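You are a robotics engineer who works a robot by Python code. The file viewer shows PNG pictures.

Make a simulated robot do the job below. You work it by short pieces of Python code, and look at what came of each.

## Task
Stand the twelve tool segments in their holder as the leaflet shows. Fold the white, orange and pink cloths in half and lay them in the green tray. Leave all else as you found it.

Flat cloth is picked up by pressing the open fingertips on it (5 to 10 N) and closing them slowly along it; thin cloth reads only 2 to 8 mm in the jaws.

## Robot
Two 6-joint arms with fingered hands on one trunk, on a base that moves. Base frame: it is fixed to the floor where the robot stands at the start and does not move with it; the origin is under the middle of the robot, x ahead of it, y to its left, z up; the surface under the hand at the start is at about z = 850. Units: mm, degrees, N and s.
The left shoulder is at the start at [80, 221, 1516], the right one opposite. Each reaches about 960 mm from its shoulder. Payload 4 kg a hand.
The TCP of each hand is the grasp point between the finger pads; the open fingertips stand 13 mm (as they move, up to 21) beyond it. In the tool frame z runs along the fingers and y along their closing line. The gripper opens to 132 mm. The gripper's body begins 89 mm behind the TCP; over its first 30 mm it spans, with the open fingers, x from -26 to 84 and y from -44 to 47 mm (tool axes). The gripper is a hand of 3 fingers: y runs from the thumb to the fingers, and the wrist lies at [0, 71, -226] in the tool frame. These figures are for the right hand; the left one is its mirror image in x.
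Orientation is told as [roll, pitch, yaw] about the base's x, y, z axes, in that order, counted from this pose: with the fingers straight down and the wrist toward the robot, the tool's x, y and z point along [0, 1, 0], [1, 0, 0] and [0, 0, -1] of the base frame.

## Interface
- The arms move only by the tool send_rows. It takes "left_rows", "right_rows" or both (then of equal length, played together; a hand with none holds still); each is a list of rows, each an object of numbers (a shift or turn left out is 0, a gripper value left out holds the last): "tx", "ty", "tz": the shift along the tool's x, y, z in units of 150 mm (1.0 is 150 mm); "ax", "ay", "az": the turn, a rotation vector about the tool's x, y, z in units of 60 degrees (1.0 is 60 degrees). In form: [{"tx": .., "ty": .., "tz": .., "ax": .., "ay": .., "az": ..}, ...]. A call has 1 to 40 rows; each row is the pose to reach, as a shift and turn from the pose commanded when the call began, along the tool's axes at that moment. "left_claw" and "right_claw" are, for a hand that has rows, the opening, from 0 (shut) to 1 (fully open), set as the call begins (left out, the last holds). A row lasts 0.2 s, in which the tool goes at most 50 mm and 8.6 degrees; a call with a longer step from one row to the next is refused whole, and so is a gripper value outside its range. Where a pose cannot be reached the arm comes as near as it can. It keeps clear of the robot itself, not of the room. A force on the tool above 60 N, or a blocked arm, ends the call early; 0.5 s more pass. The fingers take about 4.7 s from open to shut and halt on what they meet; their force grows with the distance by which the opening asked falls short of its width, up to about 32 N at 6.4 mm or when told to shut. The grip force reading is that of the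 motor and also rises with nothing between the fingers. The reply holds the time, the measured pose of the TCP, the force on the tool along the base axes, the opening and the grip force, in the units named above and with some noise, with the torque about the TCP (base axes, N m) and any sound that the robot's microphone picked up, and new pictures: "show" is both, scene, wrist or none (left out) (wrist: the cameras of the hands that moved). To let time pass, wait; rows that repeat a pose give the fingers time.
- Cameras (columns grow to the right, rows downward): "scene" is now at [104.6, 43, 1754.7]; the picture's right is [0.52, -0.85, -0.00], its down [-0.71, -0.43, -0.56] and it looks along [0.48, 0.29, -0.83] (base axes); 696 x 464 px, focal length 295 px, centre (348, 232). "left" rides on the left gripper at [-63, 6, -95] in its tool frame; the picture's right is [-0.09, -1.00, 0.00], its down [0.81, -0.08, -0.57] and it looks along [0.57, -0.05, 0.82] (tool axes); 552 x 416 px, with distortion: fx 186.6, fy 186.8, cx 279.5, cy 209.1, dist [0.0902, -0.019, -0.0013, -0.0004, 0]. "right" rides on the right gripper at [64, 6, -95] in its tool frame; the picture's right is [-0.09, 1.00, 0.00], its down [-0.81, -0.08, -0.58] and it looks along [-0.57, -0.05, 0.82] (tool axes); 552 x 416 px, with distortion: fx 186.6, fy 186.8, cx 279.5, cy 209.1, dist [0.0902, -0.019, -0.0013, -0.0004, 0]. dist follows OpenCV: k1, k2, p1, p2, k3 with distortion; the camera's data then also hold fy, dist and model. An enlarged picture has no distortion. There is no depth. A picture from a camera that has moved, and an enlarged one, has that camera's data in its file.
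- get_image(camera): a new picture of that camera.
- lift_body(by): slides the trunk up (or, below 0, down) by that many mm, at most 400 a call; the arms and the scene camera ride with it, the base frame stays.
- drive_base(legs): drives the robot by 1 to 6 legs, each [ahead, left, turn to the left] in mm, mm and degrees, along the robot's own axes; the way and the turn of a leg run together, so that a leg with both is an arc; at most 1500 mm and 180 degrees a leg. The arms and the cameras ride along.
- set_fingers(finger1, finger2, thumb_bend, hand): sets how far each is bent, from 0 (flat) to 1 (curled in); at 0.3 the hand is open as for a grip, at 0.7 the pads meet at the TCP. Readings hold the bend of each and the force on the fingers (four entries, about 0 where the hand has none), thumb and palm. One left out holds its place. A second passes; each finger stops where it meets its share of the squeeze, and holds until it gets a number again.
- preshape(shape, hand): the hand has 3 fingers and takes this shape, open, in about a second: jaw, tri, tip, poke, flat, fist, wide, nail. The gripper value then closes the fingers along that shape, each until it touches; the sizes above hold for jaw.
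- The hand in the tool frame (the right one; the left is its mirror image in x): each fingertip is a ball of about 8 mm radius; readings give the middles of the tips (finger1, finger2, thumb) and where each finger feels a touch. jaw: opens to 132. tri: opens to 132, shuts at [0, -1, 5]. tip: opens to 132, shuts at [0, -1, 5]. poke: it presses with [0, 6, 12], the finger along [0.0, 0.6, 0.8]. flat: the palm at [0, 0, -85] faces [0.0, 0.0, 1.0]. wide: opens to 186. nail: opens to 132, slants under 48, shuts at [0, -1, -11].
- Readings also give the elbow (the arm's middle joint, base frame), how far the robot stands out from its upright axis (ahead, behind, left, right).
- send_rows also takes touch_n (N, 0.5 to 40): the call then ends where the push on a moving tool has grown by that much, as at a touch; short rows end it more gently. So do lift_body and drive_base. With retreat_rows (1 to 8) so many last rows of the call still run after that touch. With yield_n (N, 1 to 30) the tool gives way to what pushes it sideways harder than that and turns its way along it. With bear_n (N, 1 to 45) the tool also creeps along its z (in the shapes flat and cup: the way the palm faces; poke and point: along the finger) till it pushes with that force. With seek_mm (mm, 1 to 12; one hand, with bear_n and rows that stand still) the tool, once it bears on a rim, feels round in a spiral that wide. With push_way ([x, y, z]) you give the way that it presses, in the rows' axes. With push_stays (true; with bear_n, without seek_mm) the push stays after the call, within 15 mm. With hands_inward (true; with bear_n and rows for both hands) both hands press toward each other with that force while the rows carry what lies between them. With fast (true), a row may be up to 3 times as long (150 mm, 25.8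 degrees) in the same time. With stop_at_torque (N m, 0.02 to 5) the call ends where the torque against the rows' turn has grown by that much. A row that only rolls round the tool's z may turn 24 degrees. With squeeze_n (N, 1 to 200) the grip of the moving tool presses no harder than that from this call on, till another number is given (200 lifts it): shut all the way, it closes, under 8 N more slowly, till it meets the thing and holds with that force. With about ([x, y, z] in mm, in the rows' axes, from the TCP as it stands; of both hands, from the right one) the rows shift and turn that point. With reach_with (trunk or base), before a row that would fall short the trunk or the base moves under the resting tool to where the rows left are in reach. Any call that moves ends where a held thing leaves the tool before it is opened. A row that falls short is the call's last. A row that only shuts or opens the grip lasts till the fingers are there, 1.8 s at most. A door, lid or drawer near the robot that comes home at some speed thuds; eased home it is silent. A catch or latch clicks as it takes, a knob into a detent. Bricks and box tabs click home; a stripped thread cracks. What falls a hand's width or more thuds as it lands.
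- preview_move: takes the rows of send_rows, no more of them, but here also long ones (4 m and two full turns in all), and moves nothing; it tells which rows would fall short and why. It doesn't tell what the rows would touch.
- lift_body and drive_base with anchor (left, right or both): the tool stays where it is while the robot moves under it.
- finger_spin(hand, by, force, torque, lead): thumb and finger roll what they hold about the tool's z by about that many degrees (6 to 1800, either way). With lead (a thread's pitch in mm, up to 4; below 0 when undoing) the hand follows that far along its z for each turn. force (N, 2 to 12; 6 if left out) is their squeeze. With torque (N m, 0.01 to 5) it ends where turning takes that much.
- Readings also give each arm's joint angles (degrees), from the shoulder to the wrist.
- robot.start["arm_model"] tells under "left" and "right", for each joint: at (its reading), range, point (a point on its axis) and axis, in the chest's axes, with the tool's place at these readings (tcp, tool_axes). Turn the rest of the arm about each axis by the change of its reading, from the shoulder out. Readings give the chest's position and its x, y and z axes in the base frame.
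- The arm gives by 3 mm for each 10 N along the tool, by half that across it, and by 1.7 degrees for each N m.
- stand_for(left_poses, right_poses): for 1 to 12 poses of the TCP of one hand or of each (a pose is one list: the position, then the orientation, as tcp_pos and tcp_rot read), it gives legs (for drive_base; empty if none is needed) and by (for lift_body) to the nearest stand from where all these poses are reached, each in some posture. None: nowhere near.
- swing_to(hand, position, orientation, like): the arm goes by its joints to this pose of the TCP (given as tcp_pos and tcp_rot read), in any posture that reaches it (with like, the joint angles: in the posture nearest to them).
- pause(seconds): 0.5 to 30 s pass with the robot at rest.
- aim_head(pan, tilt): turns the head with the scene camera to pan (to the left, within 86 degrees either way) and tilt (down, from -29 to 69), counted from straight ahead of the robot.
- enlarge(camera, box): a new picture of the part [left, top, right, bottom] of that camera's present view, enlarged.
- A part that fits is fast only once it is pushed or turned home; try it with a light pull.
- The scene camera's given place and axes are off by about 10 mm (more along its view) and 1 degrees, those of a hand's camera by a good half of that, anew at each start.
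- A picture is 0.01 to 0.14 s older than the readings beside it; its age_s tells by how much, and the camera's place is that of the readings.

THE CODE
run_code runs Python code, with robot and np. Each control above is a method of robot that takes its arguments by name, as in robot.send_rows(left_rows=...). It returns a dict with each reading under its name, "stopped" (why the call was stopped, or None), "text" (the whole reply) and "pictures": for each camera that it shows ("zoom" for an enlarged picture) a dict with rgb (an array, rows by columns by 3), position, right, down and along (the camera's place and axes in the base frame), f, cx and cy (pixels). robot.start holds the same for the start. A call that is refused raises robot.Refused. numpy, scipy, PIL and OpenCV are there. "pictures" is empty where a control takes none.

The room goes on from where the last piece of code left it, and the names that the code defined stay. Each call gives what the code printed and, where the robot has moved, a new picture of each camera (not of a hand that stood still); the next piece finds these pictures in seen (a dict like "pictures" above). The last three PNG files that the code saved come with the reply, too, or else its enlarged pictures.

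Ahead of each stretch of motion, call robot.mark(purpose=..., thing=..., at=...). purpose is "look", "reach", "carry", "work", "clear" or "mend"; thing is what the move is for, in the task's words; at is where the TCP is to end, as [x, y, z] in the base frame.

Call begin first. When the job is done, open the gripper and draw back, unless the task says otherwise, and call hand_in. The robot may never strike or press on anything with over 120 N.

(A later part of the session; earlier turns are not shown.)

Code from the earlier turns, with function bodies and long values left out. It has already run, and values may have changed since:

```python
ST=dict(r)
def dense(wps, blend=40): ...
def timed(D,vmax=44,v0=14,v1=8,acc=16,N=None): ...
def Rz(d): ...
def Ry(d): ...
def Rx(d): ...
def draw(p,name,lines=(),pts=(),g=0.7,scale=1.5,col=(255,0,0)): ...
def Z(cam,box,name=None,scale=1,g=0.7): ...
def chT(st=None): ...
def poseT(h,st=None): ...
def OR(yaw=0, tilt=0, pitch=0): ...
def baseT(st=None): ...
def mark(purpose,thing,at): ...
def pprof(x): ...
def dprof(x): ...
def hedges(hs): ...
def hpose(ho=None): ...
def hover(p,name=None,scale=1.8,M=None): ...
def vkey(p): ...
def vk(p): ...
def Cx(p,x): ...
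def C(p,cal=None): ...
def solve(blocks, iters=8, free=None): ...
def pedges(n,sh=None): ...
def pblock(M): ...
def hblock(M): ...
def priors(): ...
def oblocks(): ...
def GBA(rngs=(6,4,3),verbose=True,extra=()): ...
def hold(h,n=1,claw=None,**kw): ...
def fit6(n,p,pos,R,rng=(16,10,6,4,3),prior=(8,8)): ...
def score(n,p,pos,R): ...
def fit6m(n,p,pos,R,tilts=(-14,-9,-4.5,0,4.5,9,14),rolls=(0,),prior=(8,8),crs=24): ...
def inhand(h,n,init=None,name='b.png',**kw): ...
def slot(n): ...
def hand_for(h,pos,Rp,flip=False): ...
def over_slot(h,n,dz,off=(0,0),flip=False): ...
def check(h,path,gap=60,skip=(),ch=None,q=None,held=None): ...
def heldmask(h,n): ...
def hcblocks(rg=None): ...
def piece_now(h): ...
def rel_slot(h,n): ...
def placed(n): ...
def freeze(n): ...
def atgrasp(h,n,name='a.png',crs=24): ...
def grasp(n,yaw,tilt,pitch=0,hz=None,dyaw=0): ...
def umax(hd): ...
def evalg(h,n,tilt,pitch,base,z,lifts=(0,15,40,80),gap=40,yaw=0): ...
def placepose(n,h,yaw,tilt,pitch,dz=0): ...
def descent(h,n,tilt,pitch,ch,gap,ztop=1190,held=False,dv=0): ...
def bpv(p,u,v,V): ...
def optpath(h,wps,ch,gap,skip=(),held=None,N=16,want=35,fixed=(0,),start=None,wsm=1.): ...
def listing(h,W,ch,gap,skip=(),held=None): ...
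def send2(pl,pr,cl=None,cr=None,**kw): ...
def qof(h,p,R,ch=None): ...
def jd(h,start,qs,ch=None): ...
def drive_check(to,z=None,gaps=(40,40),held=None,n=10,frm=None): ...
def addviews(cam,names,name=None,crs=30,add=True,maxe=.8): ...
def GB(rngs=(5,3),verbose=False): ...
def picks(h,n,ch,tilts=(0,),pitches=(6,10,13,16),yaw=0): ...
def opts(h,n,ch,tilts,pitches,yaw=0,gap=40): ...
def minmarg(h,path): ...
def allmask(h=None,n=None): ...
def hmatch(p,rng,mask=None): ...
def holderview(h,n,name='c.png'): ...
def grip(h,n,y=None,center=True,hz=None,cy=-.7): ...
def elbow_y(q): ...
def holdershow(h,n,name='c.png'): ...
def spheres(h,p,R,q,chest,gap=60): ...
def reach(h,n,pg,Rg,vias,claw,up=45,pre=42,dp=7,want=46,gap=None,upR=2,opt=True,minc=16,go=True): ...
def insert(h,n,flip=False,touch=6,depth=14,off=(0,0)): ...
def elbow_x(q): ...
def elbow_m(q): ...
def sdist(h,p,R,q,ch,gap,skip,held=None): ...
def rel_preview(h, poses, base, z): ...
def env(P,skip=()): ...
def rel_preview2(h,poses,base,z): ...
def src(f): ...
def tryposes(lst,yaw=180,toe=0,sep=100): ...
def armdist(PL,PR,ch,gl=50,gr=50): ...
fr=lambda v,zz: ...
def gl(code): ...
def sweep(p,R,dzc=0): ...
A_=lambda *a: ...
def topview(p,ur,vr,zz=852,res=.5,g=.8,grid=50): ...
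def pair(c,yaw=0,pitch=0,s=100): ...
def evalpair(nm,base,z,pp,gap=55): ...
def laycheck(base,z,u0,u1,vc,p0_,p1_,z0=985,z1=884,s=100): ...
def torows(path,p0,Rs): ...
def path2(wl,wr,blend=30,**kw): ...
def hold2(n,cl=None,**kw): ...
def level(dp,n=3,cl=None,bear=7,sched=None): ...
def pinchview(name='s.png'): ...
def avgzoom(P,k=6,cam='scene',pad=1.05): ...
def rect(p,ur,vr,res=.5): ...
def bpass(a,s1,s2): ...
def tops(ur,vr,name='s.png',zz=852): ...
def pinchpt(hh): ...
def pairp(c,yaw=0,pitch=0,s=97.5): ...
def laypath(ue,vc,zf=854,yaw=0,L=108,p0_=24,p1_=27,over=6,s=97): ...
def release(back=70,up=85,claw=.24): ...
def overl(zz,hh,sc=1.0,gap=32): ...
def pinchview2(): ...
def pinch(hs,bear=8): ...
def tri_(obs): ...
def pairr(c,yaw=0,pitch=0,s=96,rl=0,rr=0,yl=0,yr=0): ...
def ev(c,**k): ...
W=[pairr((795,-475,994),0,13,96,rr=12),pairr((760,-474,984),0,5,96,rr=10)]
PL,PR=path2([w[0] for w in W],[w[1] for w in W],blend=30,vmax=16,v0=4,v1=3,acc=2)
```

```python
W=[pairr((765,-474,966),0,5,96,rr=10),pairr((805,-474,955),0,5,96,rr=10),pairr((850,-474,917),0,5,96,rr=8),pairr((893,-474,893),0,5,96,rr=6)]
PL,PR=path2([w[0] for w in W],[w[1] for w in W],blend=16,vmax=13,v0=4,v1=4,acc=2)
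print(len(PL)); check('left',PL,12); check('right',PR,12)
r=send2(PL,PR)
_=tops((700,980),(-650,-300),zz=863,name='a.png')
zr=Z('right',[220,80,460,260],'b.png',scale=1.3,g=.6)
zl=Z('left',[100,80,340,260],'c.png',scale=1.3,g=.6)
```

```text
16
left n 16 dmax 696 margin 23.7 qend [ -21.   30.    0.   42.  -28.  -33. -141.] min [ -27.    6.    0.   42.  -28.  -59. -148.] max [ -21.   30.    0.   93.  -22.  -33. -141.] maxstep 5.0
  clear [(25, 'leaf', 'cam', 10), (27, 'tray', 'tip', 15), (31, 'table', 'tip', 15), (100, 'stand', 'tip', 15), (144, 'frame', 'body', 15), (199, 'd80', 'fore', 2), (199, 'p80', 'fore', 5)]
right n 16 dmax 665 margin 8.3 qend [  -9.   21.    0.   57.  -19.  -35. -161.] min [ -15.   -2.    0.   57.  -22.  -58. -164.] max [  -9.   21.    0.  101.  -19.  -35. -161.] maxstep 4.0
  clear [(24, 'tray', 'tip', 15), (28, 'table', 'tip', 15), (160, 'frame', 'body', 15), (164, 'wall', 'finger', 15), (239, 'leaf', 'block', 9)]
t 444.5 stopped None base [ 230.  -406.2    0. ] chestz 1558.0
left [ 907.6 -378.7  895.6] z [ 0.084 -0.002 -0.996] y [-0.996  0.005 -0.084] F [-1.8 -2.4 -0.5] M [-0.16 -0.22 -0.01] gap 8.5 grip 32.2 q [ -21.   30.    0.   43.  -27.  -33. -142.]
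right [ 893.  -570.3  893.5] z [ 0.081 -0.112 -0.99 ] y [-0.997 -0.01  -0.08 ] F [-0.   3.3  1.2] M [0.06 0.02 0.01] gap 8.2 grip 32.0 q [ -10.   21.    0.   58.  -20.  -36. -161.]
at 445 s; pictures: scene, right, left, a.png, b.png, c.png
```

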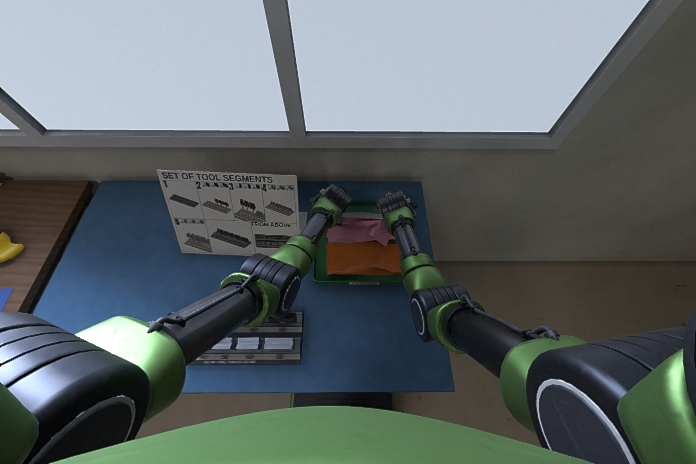

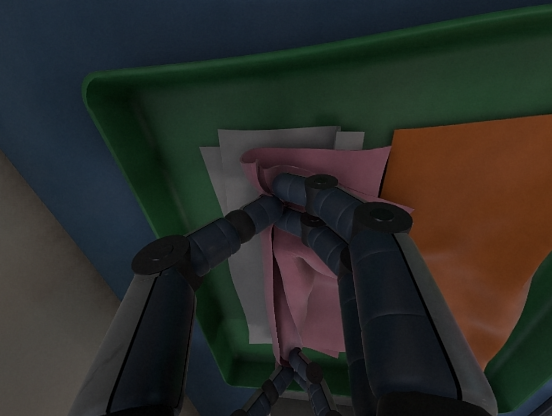

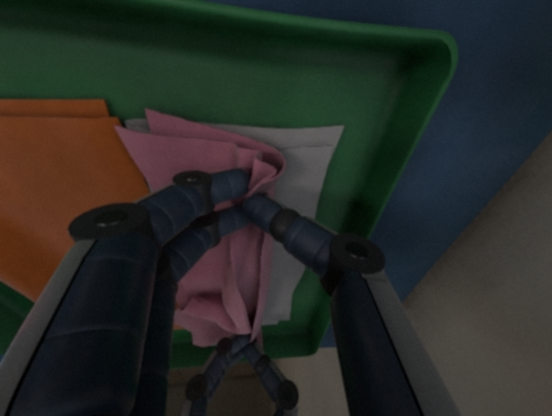

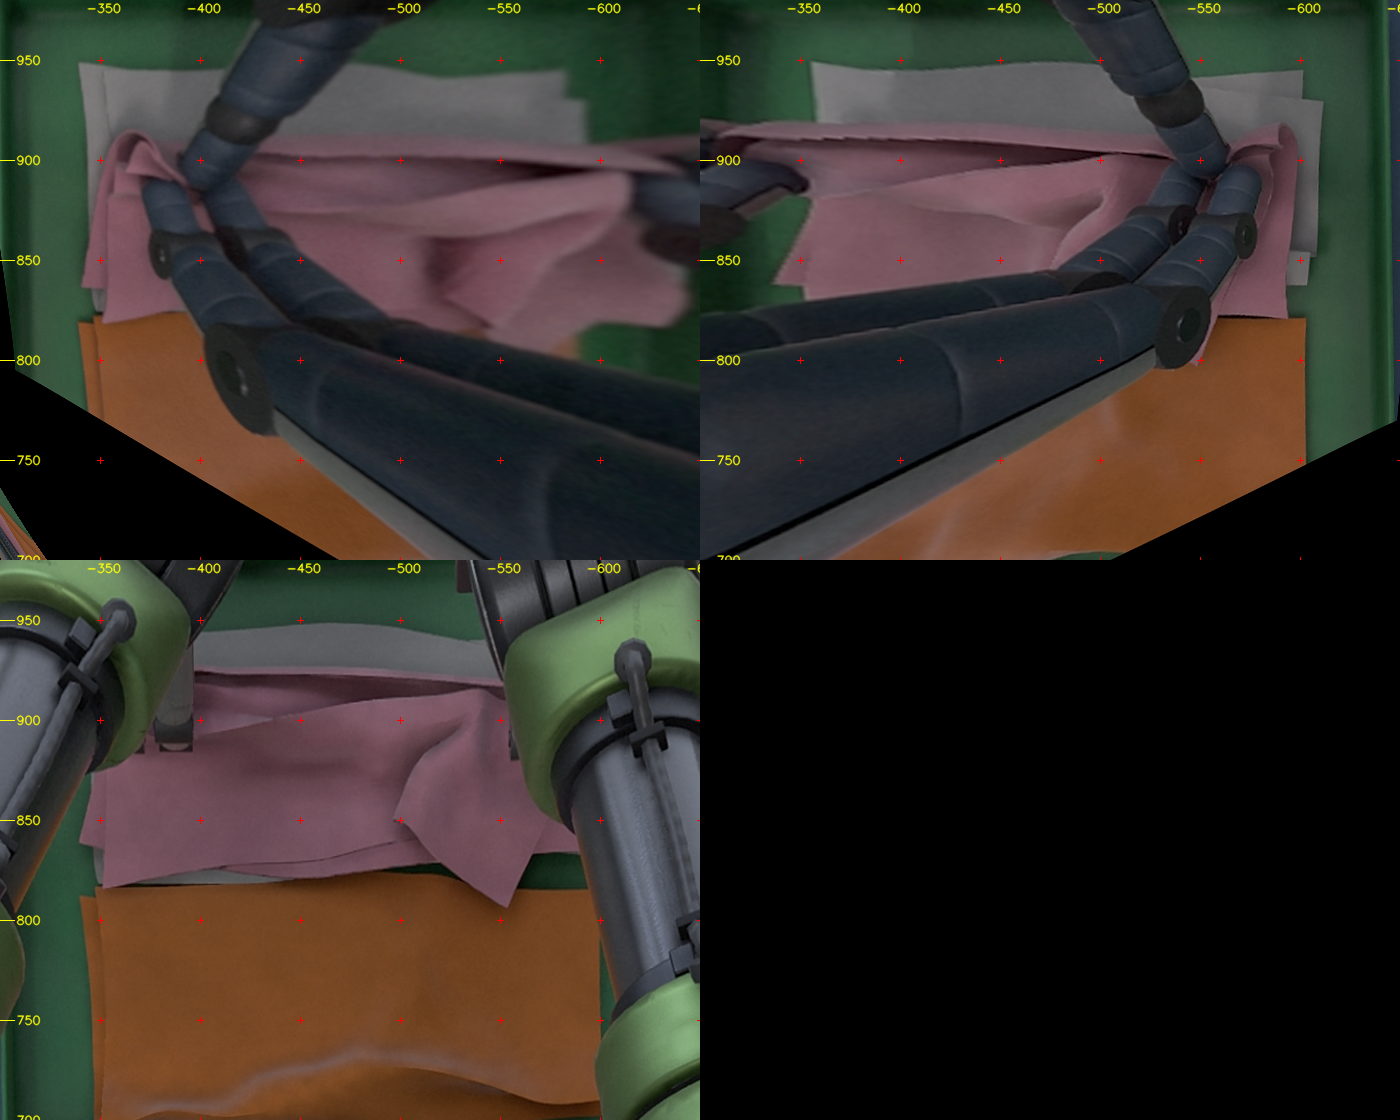

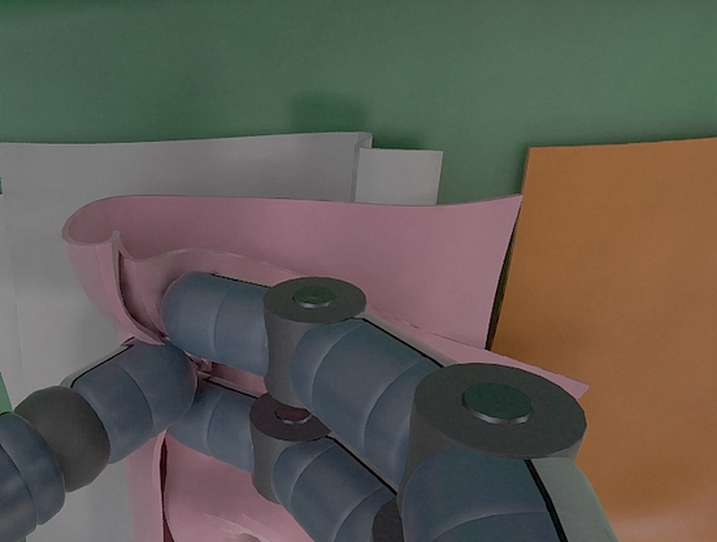

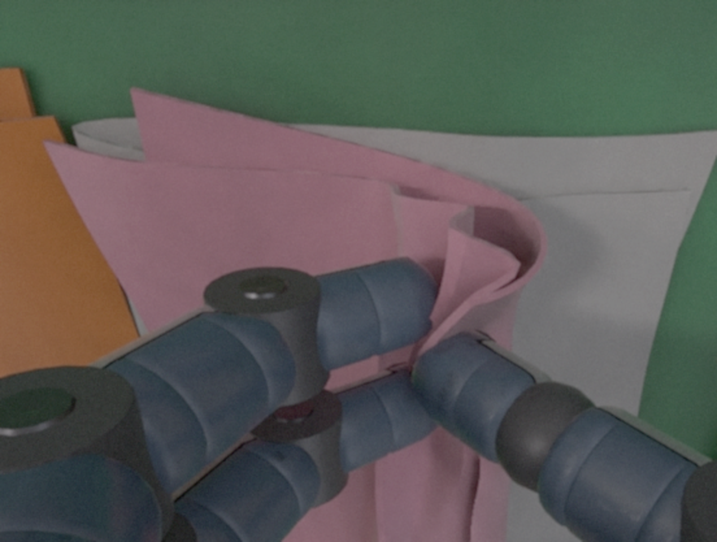

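```python
W=[pairr((908,-476,890),0,5,96,rr=6)]
PL1,PR1=path2([w[0] for w in W],[w[1] for w in W],vmax=7,v0=4,v1=4,acc=2)
check('left',PL1,12); check('right',PR1,12)
(pl0,Rl0),(pr0,Rr0)=W[0]
f=lambda p,R:[(p,R),(p+[18,-1,2],Ry(-2)@R),(p+[32,-2,20],Ry(-6)@R),(p+[30,-4,45],Ry(-12)@R),(p+[-25,-6,70],Ry(-16)@R)]
Dl=dense(f(pl0,Rl0),12); Dr=dense(f(pr0,Rr0),12); kw=dict(vmax=18,v0=4,v1=6,acc=3)
N=max(len(timed(Dl,**kw)),len(timed(Dr,**kw)))
PL2,PR2=timed(Dl,N=N,**kw),timed(Dr,N=N,**kw)
check('left',PL2,34); check('right',PR2,34)
```

```text
left n 3 dmax 708 margin 30.9 qend [ -21.   35.    0.   34.  -31.  -29. -138.] min [ -21.   31.    0.   34.  -31.  -32. -141.] max [ -21.   35.    0.   41.  -28.  -29. -138.] maxstep 3.0
  clear [(24, 'tray', 'tip', 2), (28, 'table', 'tip', 2), (45, 'leaf', 'cam', 0), (101, 'stand', 'tip', 0), (130, 'frame', 'body', 2)]
right n 3 dmax 677 margin 10.7 qend [  -9.   24.    0.   53.  -20.  -33. -161.] min [  -9.   21.    0.   53.  -20.  -35. -161.] max [  -9.   24.    0.   56.  -20.  -33. -161.] maxstep 2.0
  clear [(21, 'tray', 'tip', 2), (25, 'table', 'tip', 2), (146, 'frame', 'body', 2), (149, 'wall', 'finger', 2), (242, 'leaf', 'wrist', 2)]
left n 11 dmax 714 margin 26.2 qend [ -25.   16.    0.   71.  -40.  -35. -133.] min [ -25.   16.    0.   28.  -40.  -35. -136.] max [ -20.   38.    0.   71.  -32.  -25. -131.] maxstep 8.0
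  clear [(11, 'tray', 'tip', 2), (27, 'table', 'tip', 0), (31, 'leaf', 'cam', 8), (95, 'frame', 'finger', 5), (101, 'stand', 'tip', 0), (109, 'wall', 'finger', 4)]
right n 11 dmax 682 margin 11.5 qend [ -10.    7.    0.   82.  -26.  -31. -157.] min [ -10.    7.    0.   50.  -26.  -32. -160.] max [  -9.   26.    0.   82.  -20.  -28. -157.] maxstep 6.0
  clear [(20, 'tray', 'tip', 2), (25, 'table', 'tip', 0), (110, 'frame', 'finger', 5), (124, 'wall', 'finger', 3), (242, 'leaf', 'wrist', 0)]
at 445 s; pictures: none, as the robot has not moved
```

```python
r=send2(PL1,PR1)
pl0,Rl0=poseT('left'); pr0,Rr0=poseT('right')
PL,PR=[(pl0,Rl0)]*3+PL2,[(pr0,Rr0)]*3+PR2
mark('clear','pink cloth',PR[-1][0])
r=send2(PL,PR,cl=.24,cr=.24)
_=tops((680,1000),(-650,-300),zz=863,name='a.png')
zr=Z('right',[180,90,420,270],'b.png',scale=1.3,g=.6)
zl=Z('left',[130,80,370,260],'c.png',scale=1.3,g=.6)
```

```text
t 445.6 stopped None base [ 230.  -406.2    0. ] chestz 1558.0
left [ 923.1 -380.4  892.2] z [ 0.084 -0.002 -0.996] y [-0.996 -0.002 -0.084] F [-1.9 -1.9  0.3] M [-0.24 -0.21 -0.05] gap 8.5 grip 31.7 q [ -20.   35.    0.   33.  -31.  -29. -138.]
right [ 909.3 -572.2  891.7] z [ 0.091 -0.104 -0.99 ] y [-0.996 -0.01  -0.091] F [-0.2  3.8  0.9] M [-0.01 -0.01 -0.01] gap 8.2 grip 32.2 q [  -9.   24.    0.   53.  -20.  -33. -161.]
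t 449.6 stopped None base [ 230.  -406.2    0. ] chestz 1558.1
left [ 897.  -385.   963.9] z [ 0.362 -0.001 -0.932] y [-0.932  0.002 -0.362] F [-1.2  0.7  0.1] M [-0.01 -0.12 -0.09] gap 31.6 grip 0.0 q [ -24.   16.    0.   71.  -40.  -34. -133.]
right [ 883.3 -577.9  961.4] z [ 0.353 -0.096 -0.931] y [-0.935 -0.01  -0.353] F [-0.1 -0.1  0.4] M [0.04 0.03 0.  ] gap 33.3 grip 0.0 q [ -10.    8.    0.   82.  -24.  -31. -158.]
at 450 s; pictures: scene, right, left, a.png, b.png, c.png
```

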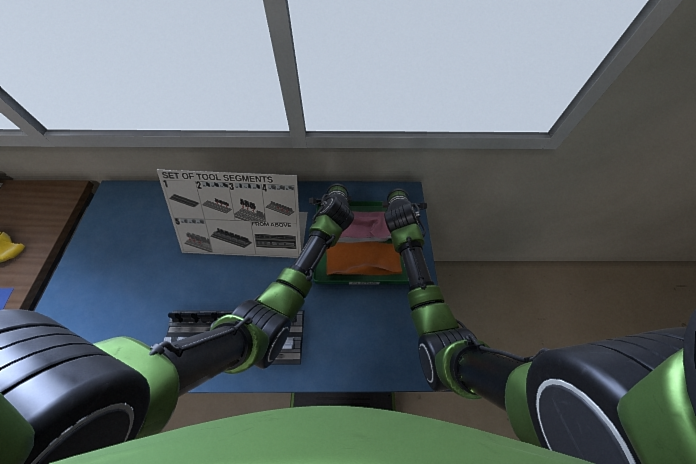

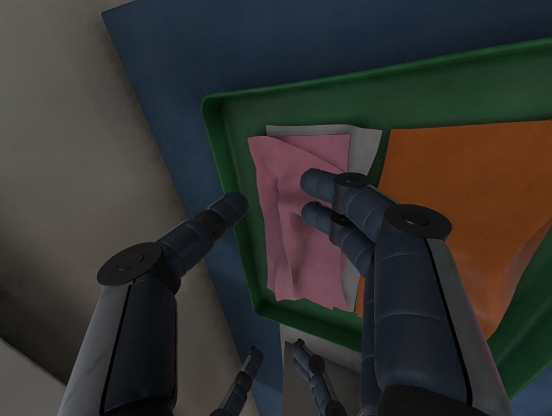

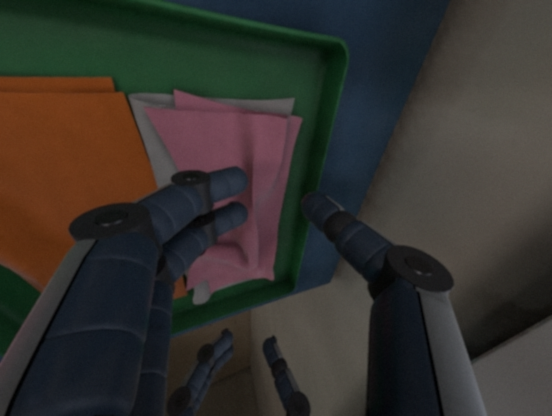

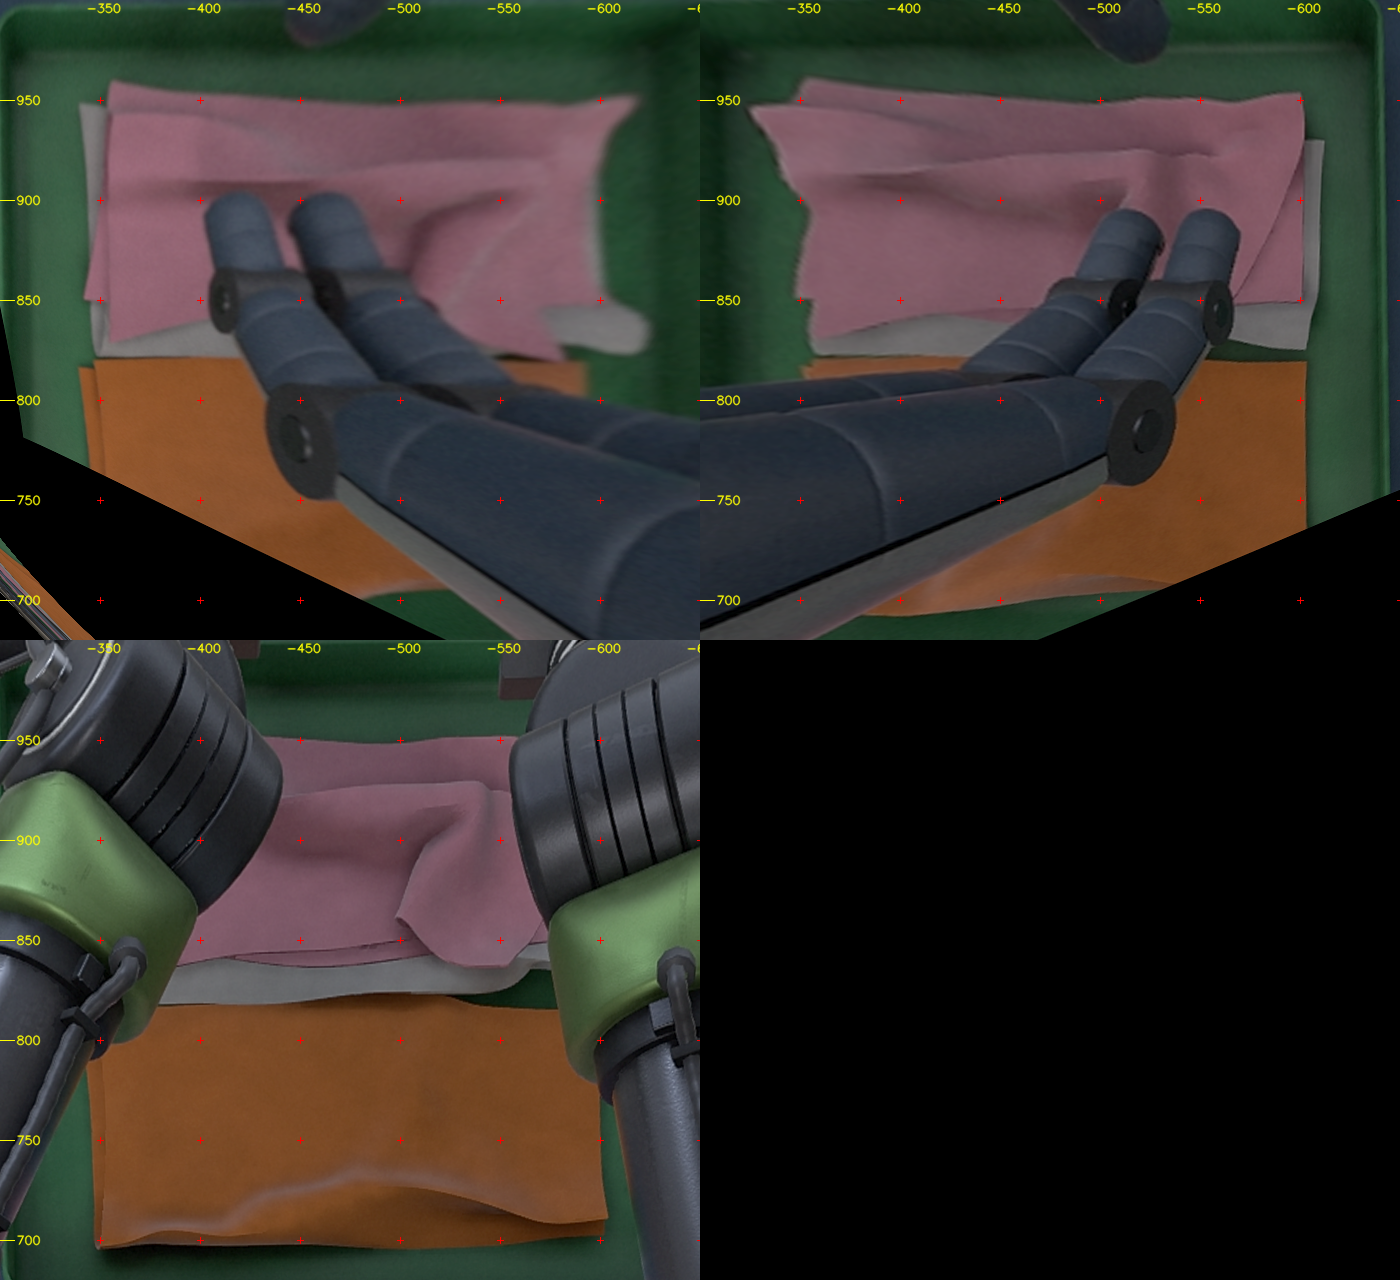

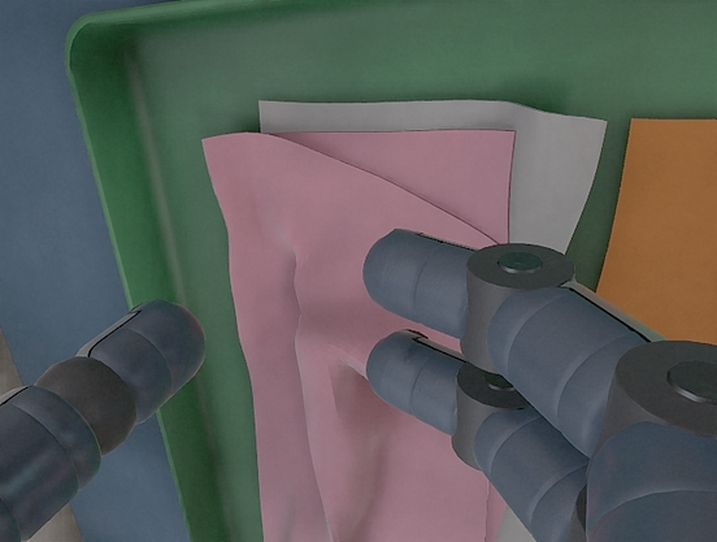

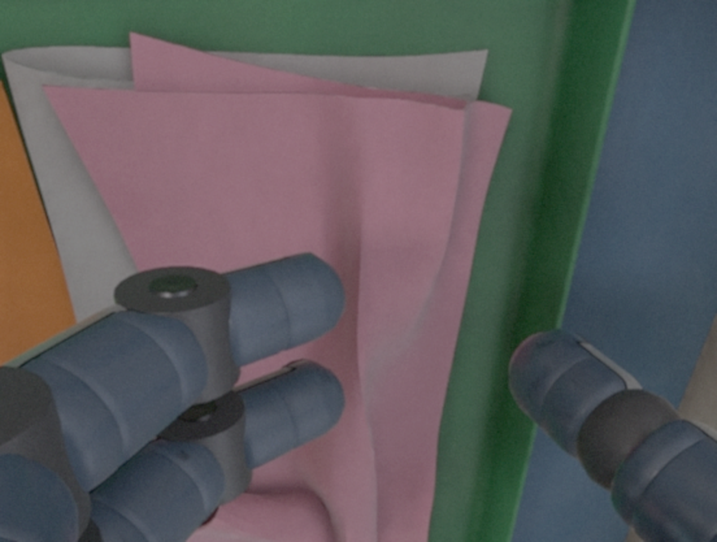

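```python
def fmid(hh): T=np.array(ST[hh+'_fingertips']); return T[:2].mean(0)
print(fmid('left'),fmid('right'))
def fpose(hh,X,yaw=0,pitch=21,roll=0):
    R=Rz(yaw)@Rx(roll)@Ry(-pitch)@OR(180); return np.array(X,float)-R@fmid(hh),R
Lp=fpose('left',(866,-388,873),0); Rp=fpose('right',(855,-548,873),-12); Re=fpose('right',(852,-588,872),0)
evalpair('start',baseT(),1558,(Lp,Rp),33); evalpair('end',baseT(),1558,(Lp,Re),33)
zs=Z('scene',[350,205,400,252],None)
c_=C(zs); print(c_['position'])
draw(c_,'a.png',pts=[np.array([[855,-548+d,870.]]) for d in (-12,12)]+[np.array([[852,-588+d,863.]]) for d in (-12,12)],g=.55)
gl_=Z('left',[170,200,290,320],None); draw(C(gl_),'b.png',pts=[np.array([[855,-548+d,870.]]) for d in (-12,12)],g=.55)
```

```text
[ 0.05 24.2   4.95] [-0.45 24.25  4.75]
start left [ -25.   20.    0.   52.  -61.  -25. -108.] d 679 m 50 elb 220 152 [(10, 'tray', 'tip'), (37, 'leaf', 'cam')]
start right [ -14.   12.    0.   63.  -56.  -28. -114.] d 651 m 58 elb 183 194 [(10, 'tray', 'tip'), (191, 'frame', 'finger')]
   arms [(50, 'wrist', 'wrist')]
end left [ -25.   20.    0.   52.  -61.  -25. -108.] d 679 m 50 elb 220 152 [(10, 'tray', 'tip'), (37, 'leaf', 'cam')]
end right [  -5.    9.    0.   67.  -18.  -15. -160.] d 641 m 12 elb 168 212 [(9, 'tray', 'tip'), (193, 'frame', 'finger')]
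   arms [(101, 'block', 'block')]
[ 331.51762936 -411.98470893 1799.53770805]
at 450 s; pictures: a.png, b.png
```

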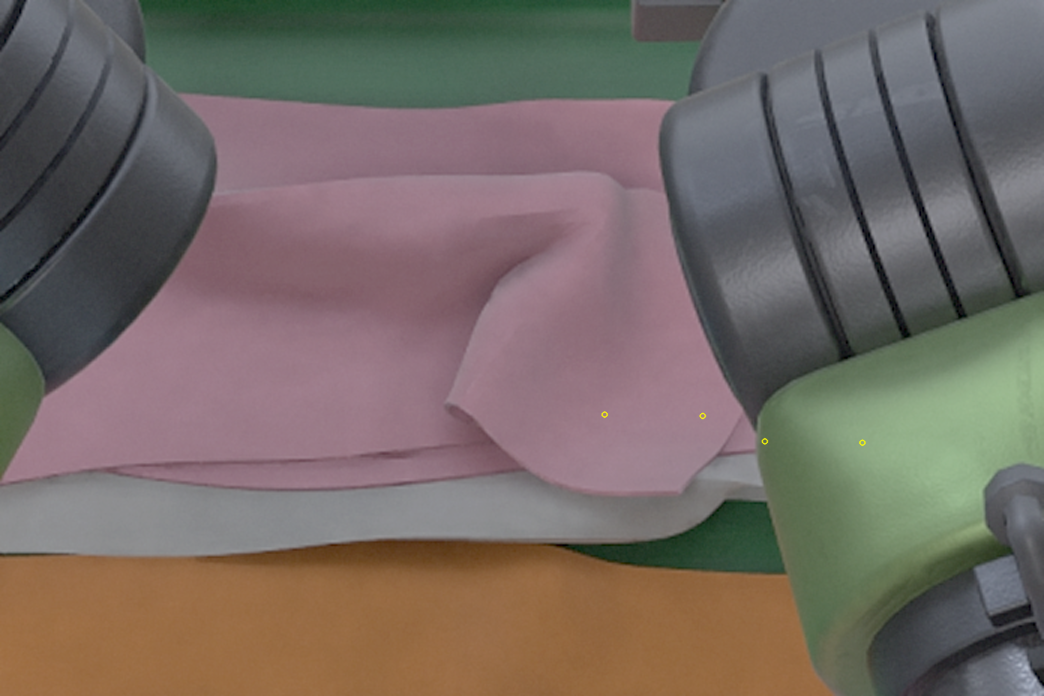

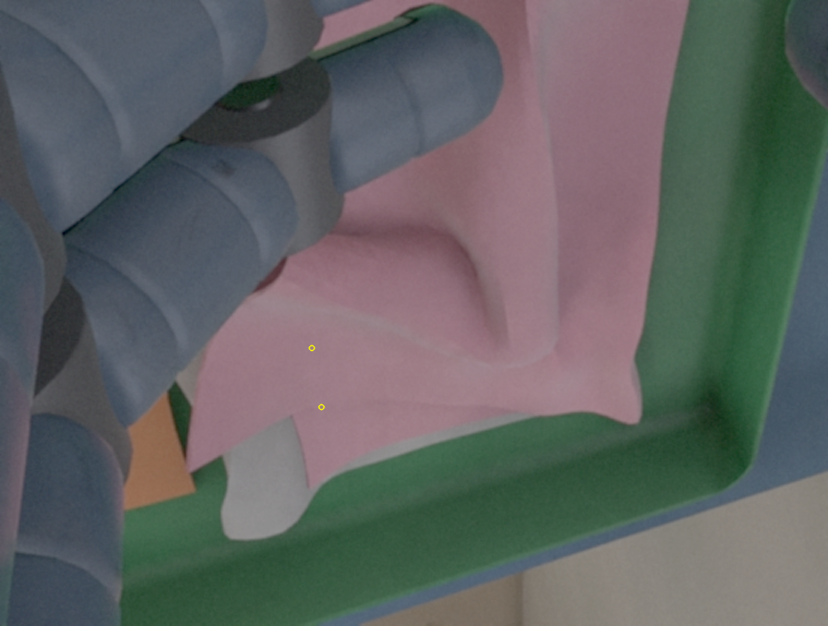

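```python
Lp=fpose('left',(866,-386,872),0,14); Rp=fpose('right',(858,-545,873),-12,14); Re=fpose('right',(855,-587,872),-3,14)
evalpair('start',baseT(),1558,(Lp,Rp),33); evalpair('end',baseT(),1558,(Lp,Re),33)
PL,PR=path2([(Lp[0]+[0,0,28],Lp[1]),Lp],[(Rp[0]+[0,0,28],Rp[1]),Rp],blend=16,vmax=16,v0=4,v1=3,acc=3)
check('left',PL,33); check('right',PR,33); print(armdist(PL,PR,chT(),33,33)[-1:])
mark('mend','pink cloth',Re[0])
r=send2(PL,PR,touch_n=None) if False else send2(PL,PR)
_=tops((780,1000),(-650,-300),zz=863,name='a.png')
zr=Z('right',[220,100,420,250],'b.png',scale=1.3,g=.6)
```

```text
start left [ -24.   23.    0.   48.  -45.  -27. -124.] d 685 m 46 elb 241 147 [(9, 'tray', 'tip'), (37, 'leaf', 'cam')]
start right [ -13.   15.    0.   60.  -41.  -31. -128.] d 659 m 44 elb 207 190 [(10, 'tray', 'tip'), (184, 'frame', 'finger')]
   arms [(46, 'wrist', 'wrist')]
end left [ -24.   23.    0.   48.  -45.  -27. -124.] d 685 m 46 elb 241 147 [(9, 'tray', 'tip'), (37, 'leaf', 'cam')]
end right [  -6.   13.    0.   64.  -18.  -24. -158.] d 649 m 14 elb 194 209 [(9, 'tray', 'tip'), (186, 'frame', 'finger')]
   arms [(100, 'wrist', 'wrist')]
left n 10 dmax 682 margin 38.7 qend [ -24.   22.    0.   50.  -44.  -28. -125.] min [ -24.   16.    0.   50.  -44.  -34. -133.] max [ -24.   22.    0.   70.  -38.  -28. -125.] maxstep 3.0
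  clear [(9, 'tray', 'tip', 9), (13, 'table', 'tip', 9), (32, 'leaf', 'cam', 3), (103, 'stand', 'tip', 9), (145, 'frame', 'finger', 0)]
right n 10 dmax 656 margin 16.1 qend [ -13.   15.    0.   61.  -41.  -32. -128.] min [ -13.    8.    0.   61.  -41.  -35. -156.] max [ -10.   15.    0.   81.  -26.  -31. -128.] maxstep 5.0
  clear [(10, 'tray', 'tip', 9), (14, 'table', 'tip', 9), (159, 'frame', 'finger', 0), (187, 'wall', 'finger', 4), (230, 'leaf', 'block', 6)]
[(46, 'wrist', 'wrist')]
t 452.8 stopped None base [ 230.  -406.2    0. ] chestz 1558.0
left [ 887.8 -386.2  883.1] z [ 0.244  0.001 -0.97 ] y [-0.97   0.002 -0.244] F [-0.5  0.6  0.7] M [-0.03  0.03 -0.05] gap 31.6 grip 0.0 q [ -24.   22.    0.   51.  -44.  -28. -125.]
right [ 879.8 -550.9  884.4] z [ 0.238 -0.052 -0.97 ] y [-0.949  0.2   -0.244] F [ 0.5 -0.   1.3] M [ 0.05  0.16 -0.01] gap 33.3 grip 0.0 q [ -13.   15.    0.   62.  -41.  -32. -128.]
at 453 s; pictures: scene, right, left, a.png, b.png
```

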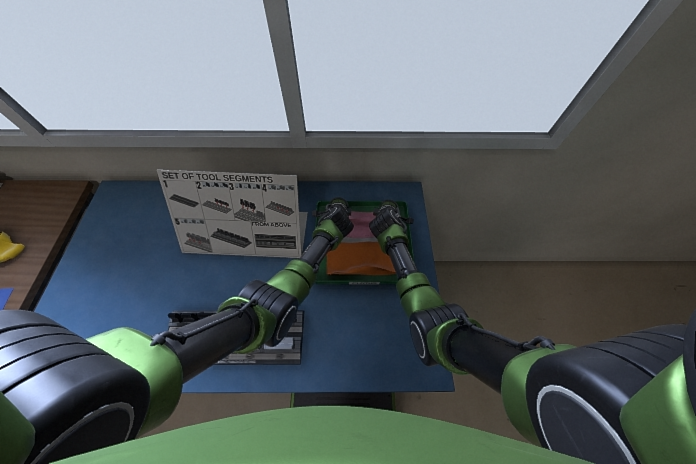

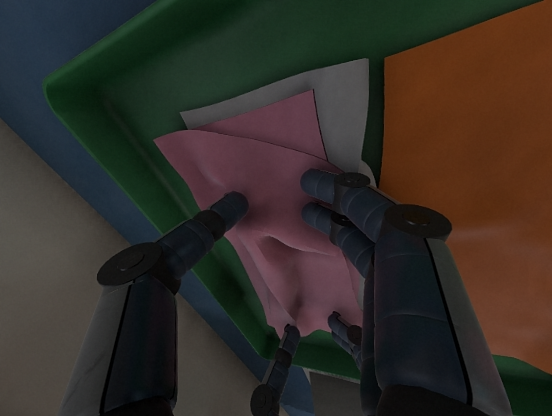

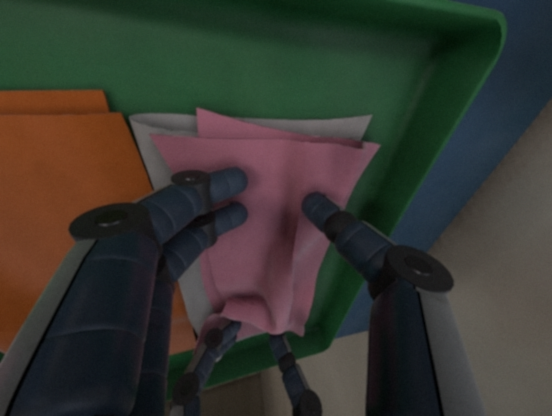

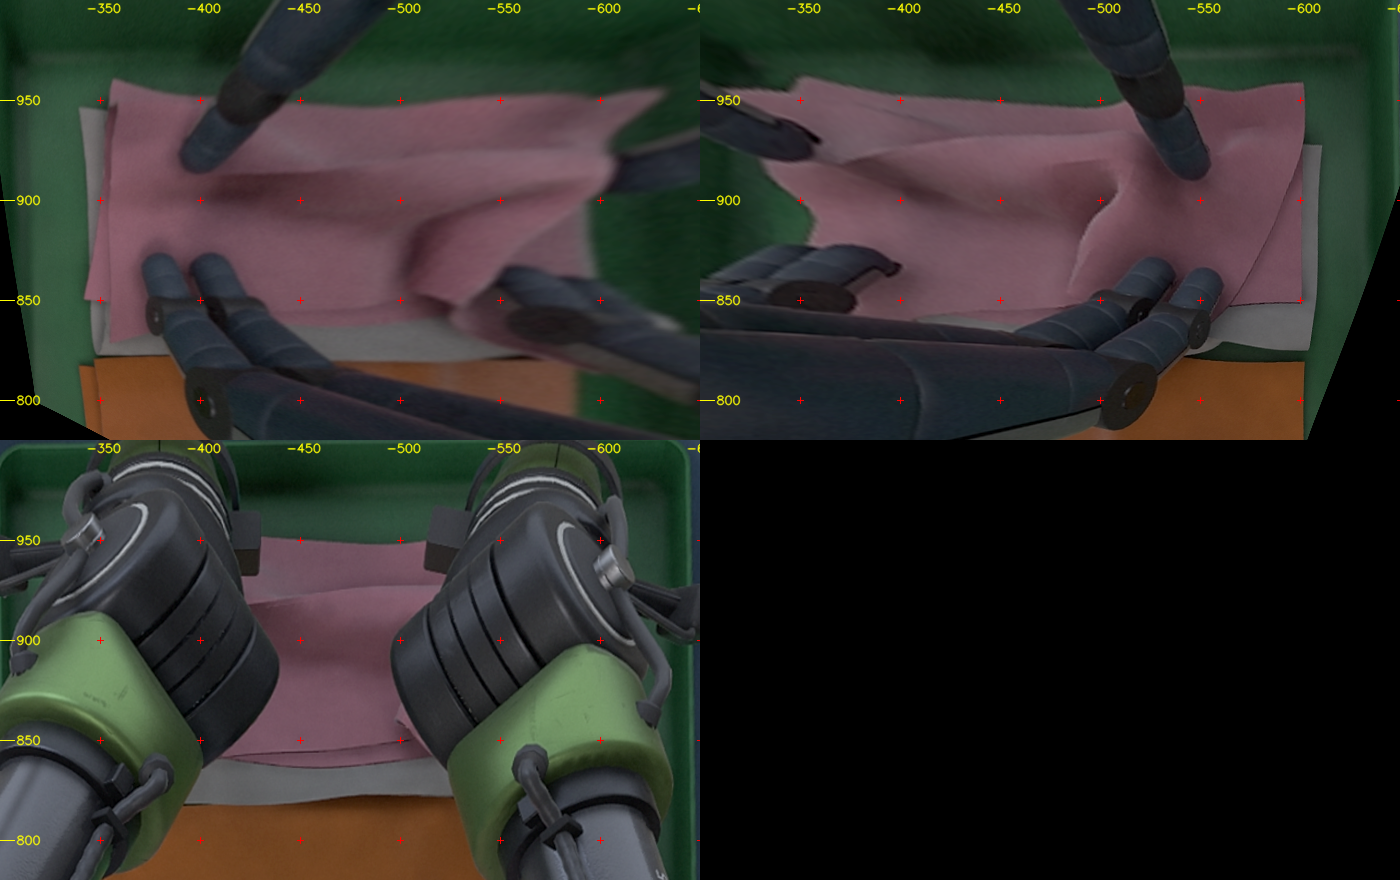

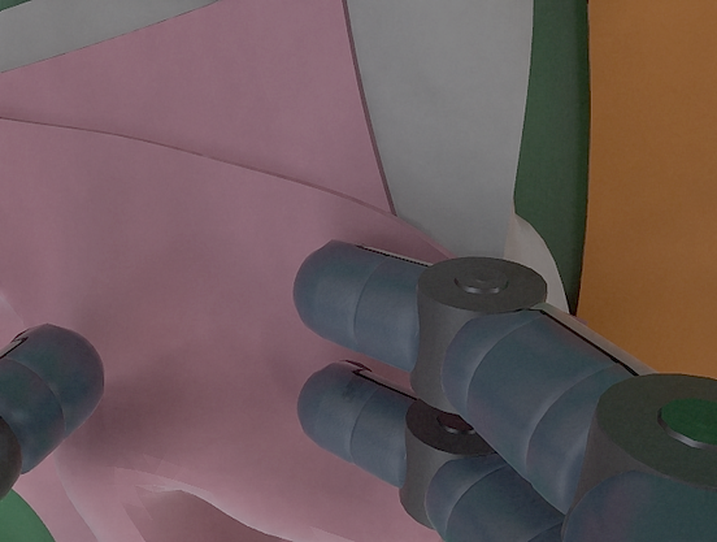

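```python
pl0,Rl0=poseT('left'); pr0,Rr0=poseT('right')
X0=pr0+Rr0@fmid('right'); print(X0)
Re=fpose('right',X0+[-1,-41,0],-3,14)
PR=[(pr0,Rr0)]*4+timed(dense([(pr0,Rr0),Re],5),vmax=6,v0=2,v1=2,acc=2); PL=[(pl0,Rl0)]*len(PR)
print(len(PR))
r=send2(PL,PR,bear_n=3)
_=tops((780,1000),(-650,-300),zz=863,name='a.png')
zr=Z('right',[180,60,420,260],'b.png',scale=1.3,g=.6)
```

```text
[ 858.05033136 -545.89681625  873.88468917]
14
t 456.2 stopped None base [ 230.  -406.2    0. ] chestz 1558.1
left [ 889.3 -386.   877.5] z [ 0.242  0.001 -0.97 ] y [-0.97   0.002 -0.242] F [-2.6  0.1  2.7] M [-0.06 -0.15 -0.04] gap 31.6 grip 0.1 q [ -24.   23.    0.   48.  -46.  -27. -123.]
right [ 880.5 -588.6  878.7] z [ 0.24  -0.012 -0.971] y [-0.969  0.056 -0.24 ] F [0.2 0.9 1.2] M [-0.03  0.06 -0.04] gap 33.3 grip 0.0 q [  -6.   13.    0.   63.  -19.  -24. -157.]
at 456 s; pictures: scene, right, left, a.png, b.png
```

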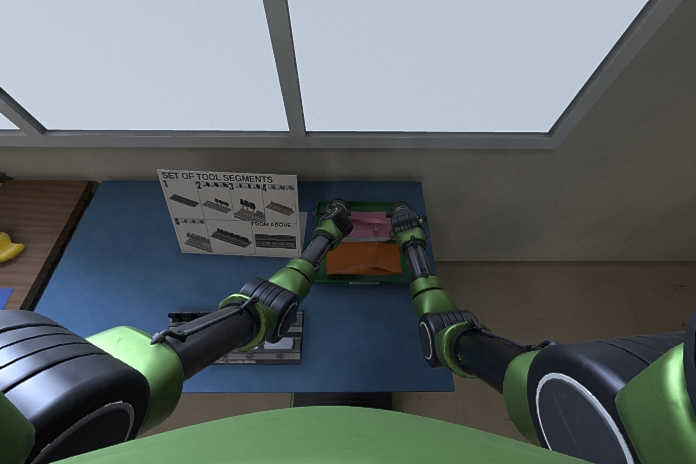

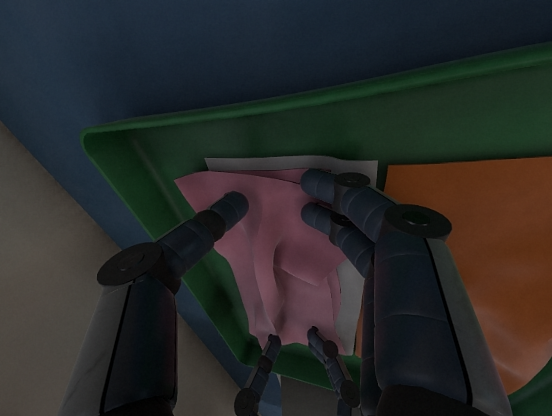

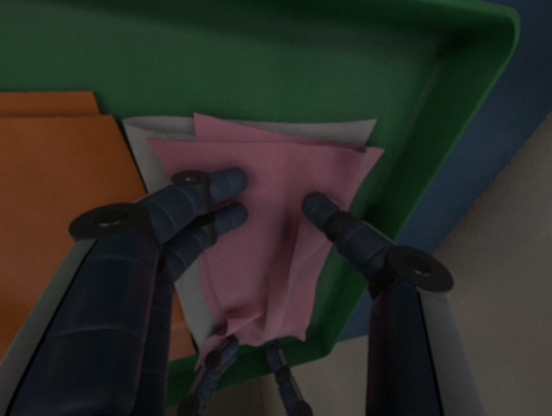

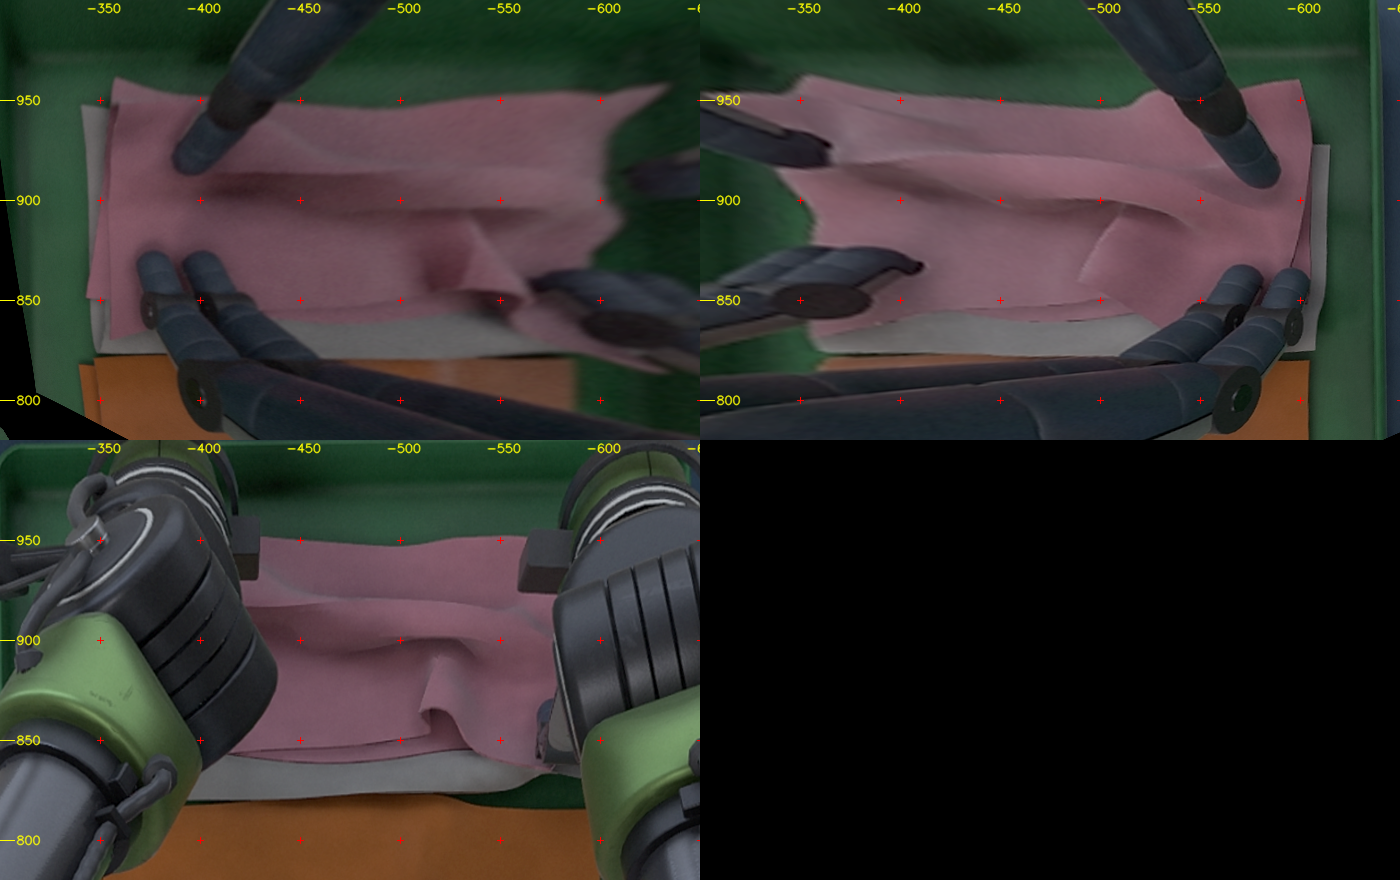

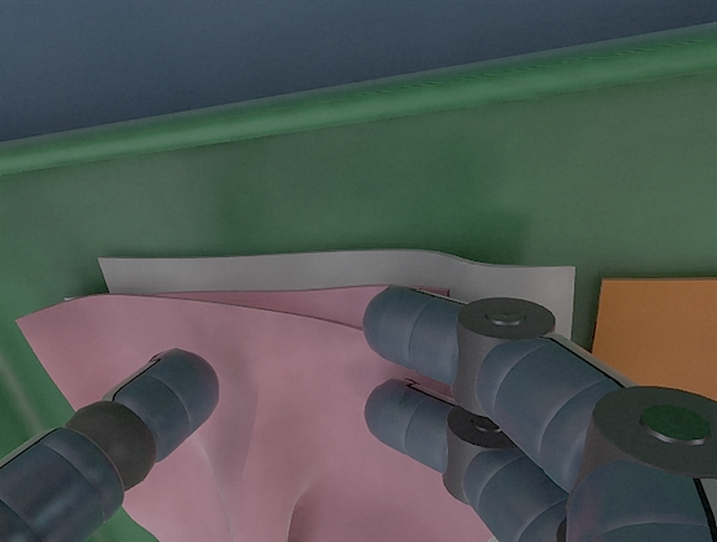

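```python
pl0,Rl0=poseT('left'); pr0,Rr0=poseT('right')
T=np.array(ST['right_fingertips']); Xs=[pr0+Rr0@t for t in T]; print(np.round(Xs,1))
ti=T[int(np.argmax([x[1] for x in Xs[:2]]))]; Xi=pr0+Rr0@ti
Ra=Rx(-10)@Rr0; A_=(Xi-Ra@ti,Ra); B_=(Xi+[1,-20,0]-Ra@ti,Ra)
PR=timed(dense([(pr0,Rr0),A_],5),N=3)+timed(dense([A_,B_],5),vmax=4.5,v0=2,v1=2,acc=2); PL=[(pl0,Rl0)]*len(PR)
print(len(PR)); check('right',PR,33); print(armdist(PL,PR,chT(),33,33)[-1:]); print(np.round([B_[0]+Ra@t for t in T],1))
```

```text
[[ 857.4 -598.6  868.4]
 [ 858.9 -575.2  868.2]
 [ 905.6 -590.3  880.3]]
9
right n 9 dmax 656 margin 20.3 qend [  -8.   14.    0.   62.  -36.  -26. -148.] min [ -11.   13.    0.   61.  -40.  -28. -152.] max [  -8.   14.    0.   63.  -27.  -25. -143.] maxstep 9.0
  clear [(5, 'tray', 'tip', 0), (9, 'table', 'tip', 0), (184, 'frame', 'finger', 5), (185, 'wall', 'finger', 1), (250, 'leaf', 'block', 2)]
[(85, 'wrist', 'wrist')]
[[ 858.4 -618.2  872.4]
 [ 859.9 -595.2  868.2]
 [ 906.6 -608.   882.7]]
at 456 s; pictures: none, as the robot has not moved
```

```python
r=send2(PL,PR,bear_n=3.5)
_=tops((780,1000),(-650,-300),zz=863,name='a.png')
zr=Z('right',[180,100,420,300],'b.png',scale=1.3,g=.6)
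```

```text
t 458.6 stopped None base [ 230.  -406.2    0. ] chestz 1558.1
left [ 889.1 -386.   877.9] z [ 0.244  0.001 -0.97 ] y [-0.97   0.002 -0.244] F [-2.3 -0.6  2. ] M [-0.03 -0.27  0.  ] gap 31.6 grip 0.1 q [ -24.   23.    0.   48.  -46.  -27. -123.]
right [ 881.7 -606.3  879.8] z [ 0.239 -0.177 -0.955] y [-0.969  0.014 -0.245] F [0.6 2.6 3.7] M [-0.01  0.13 -0.09] gap 33.0 grip 0.1 q [  -8.   14.    0.   61.  -36.  -26. -148.]
at 459 s; pictures: scene, right, a.png, b.png
```

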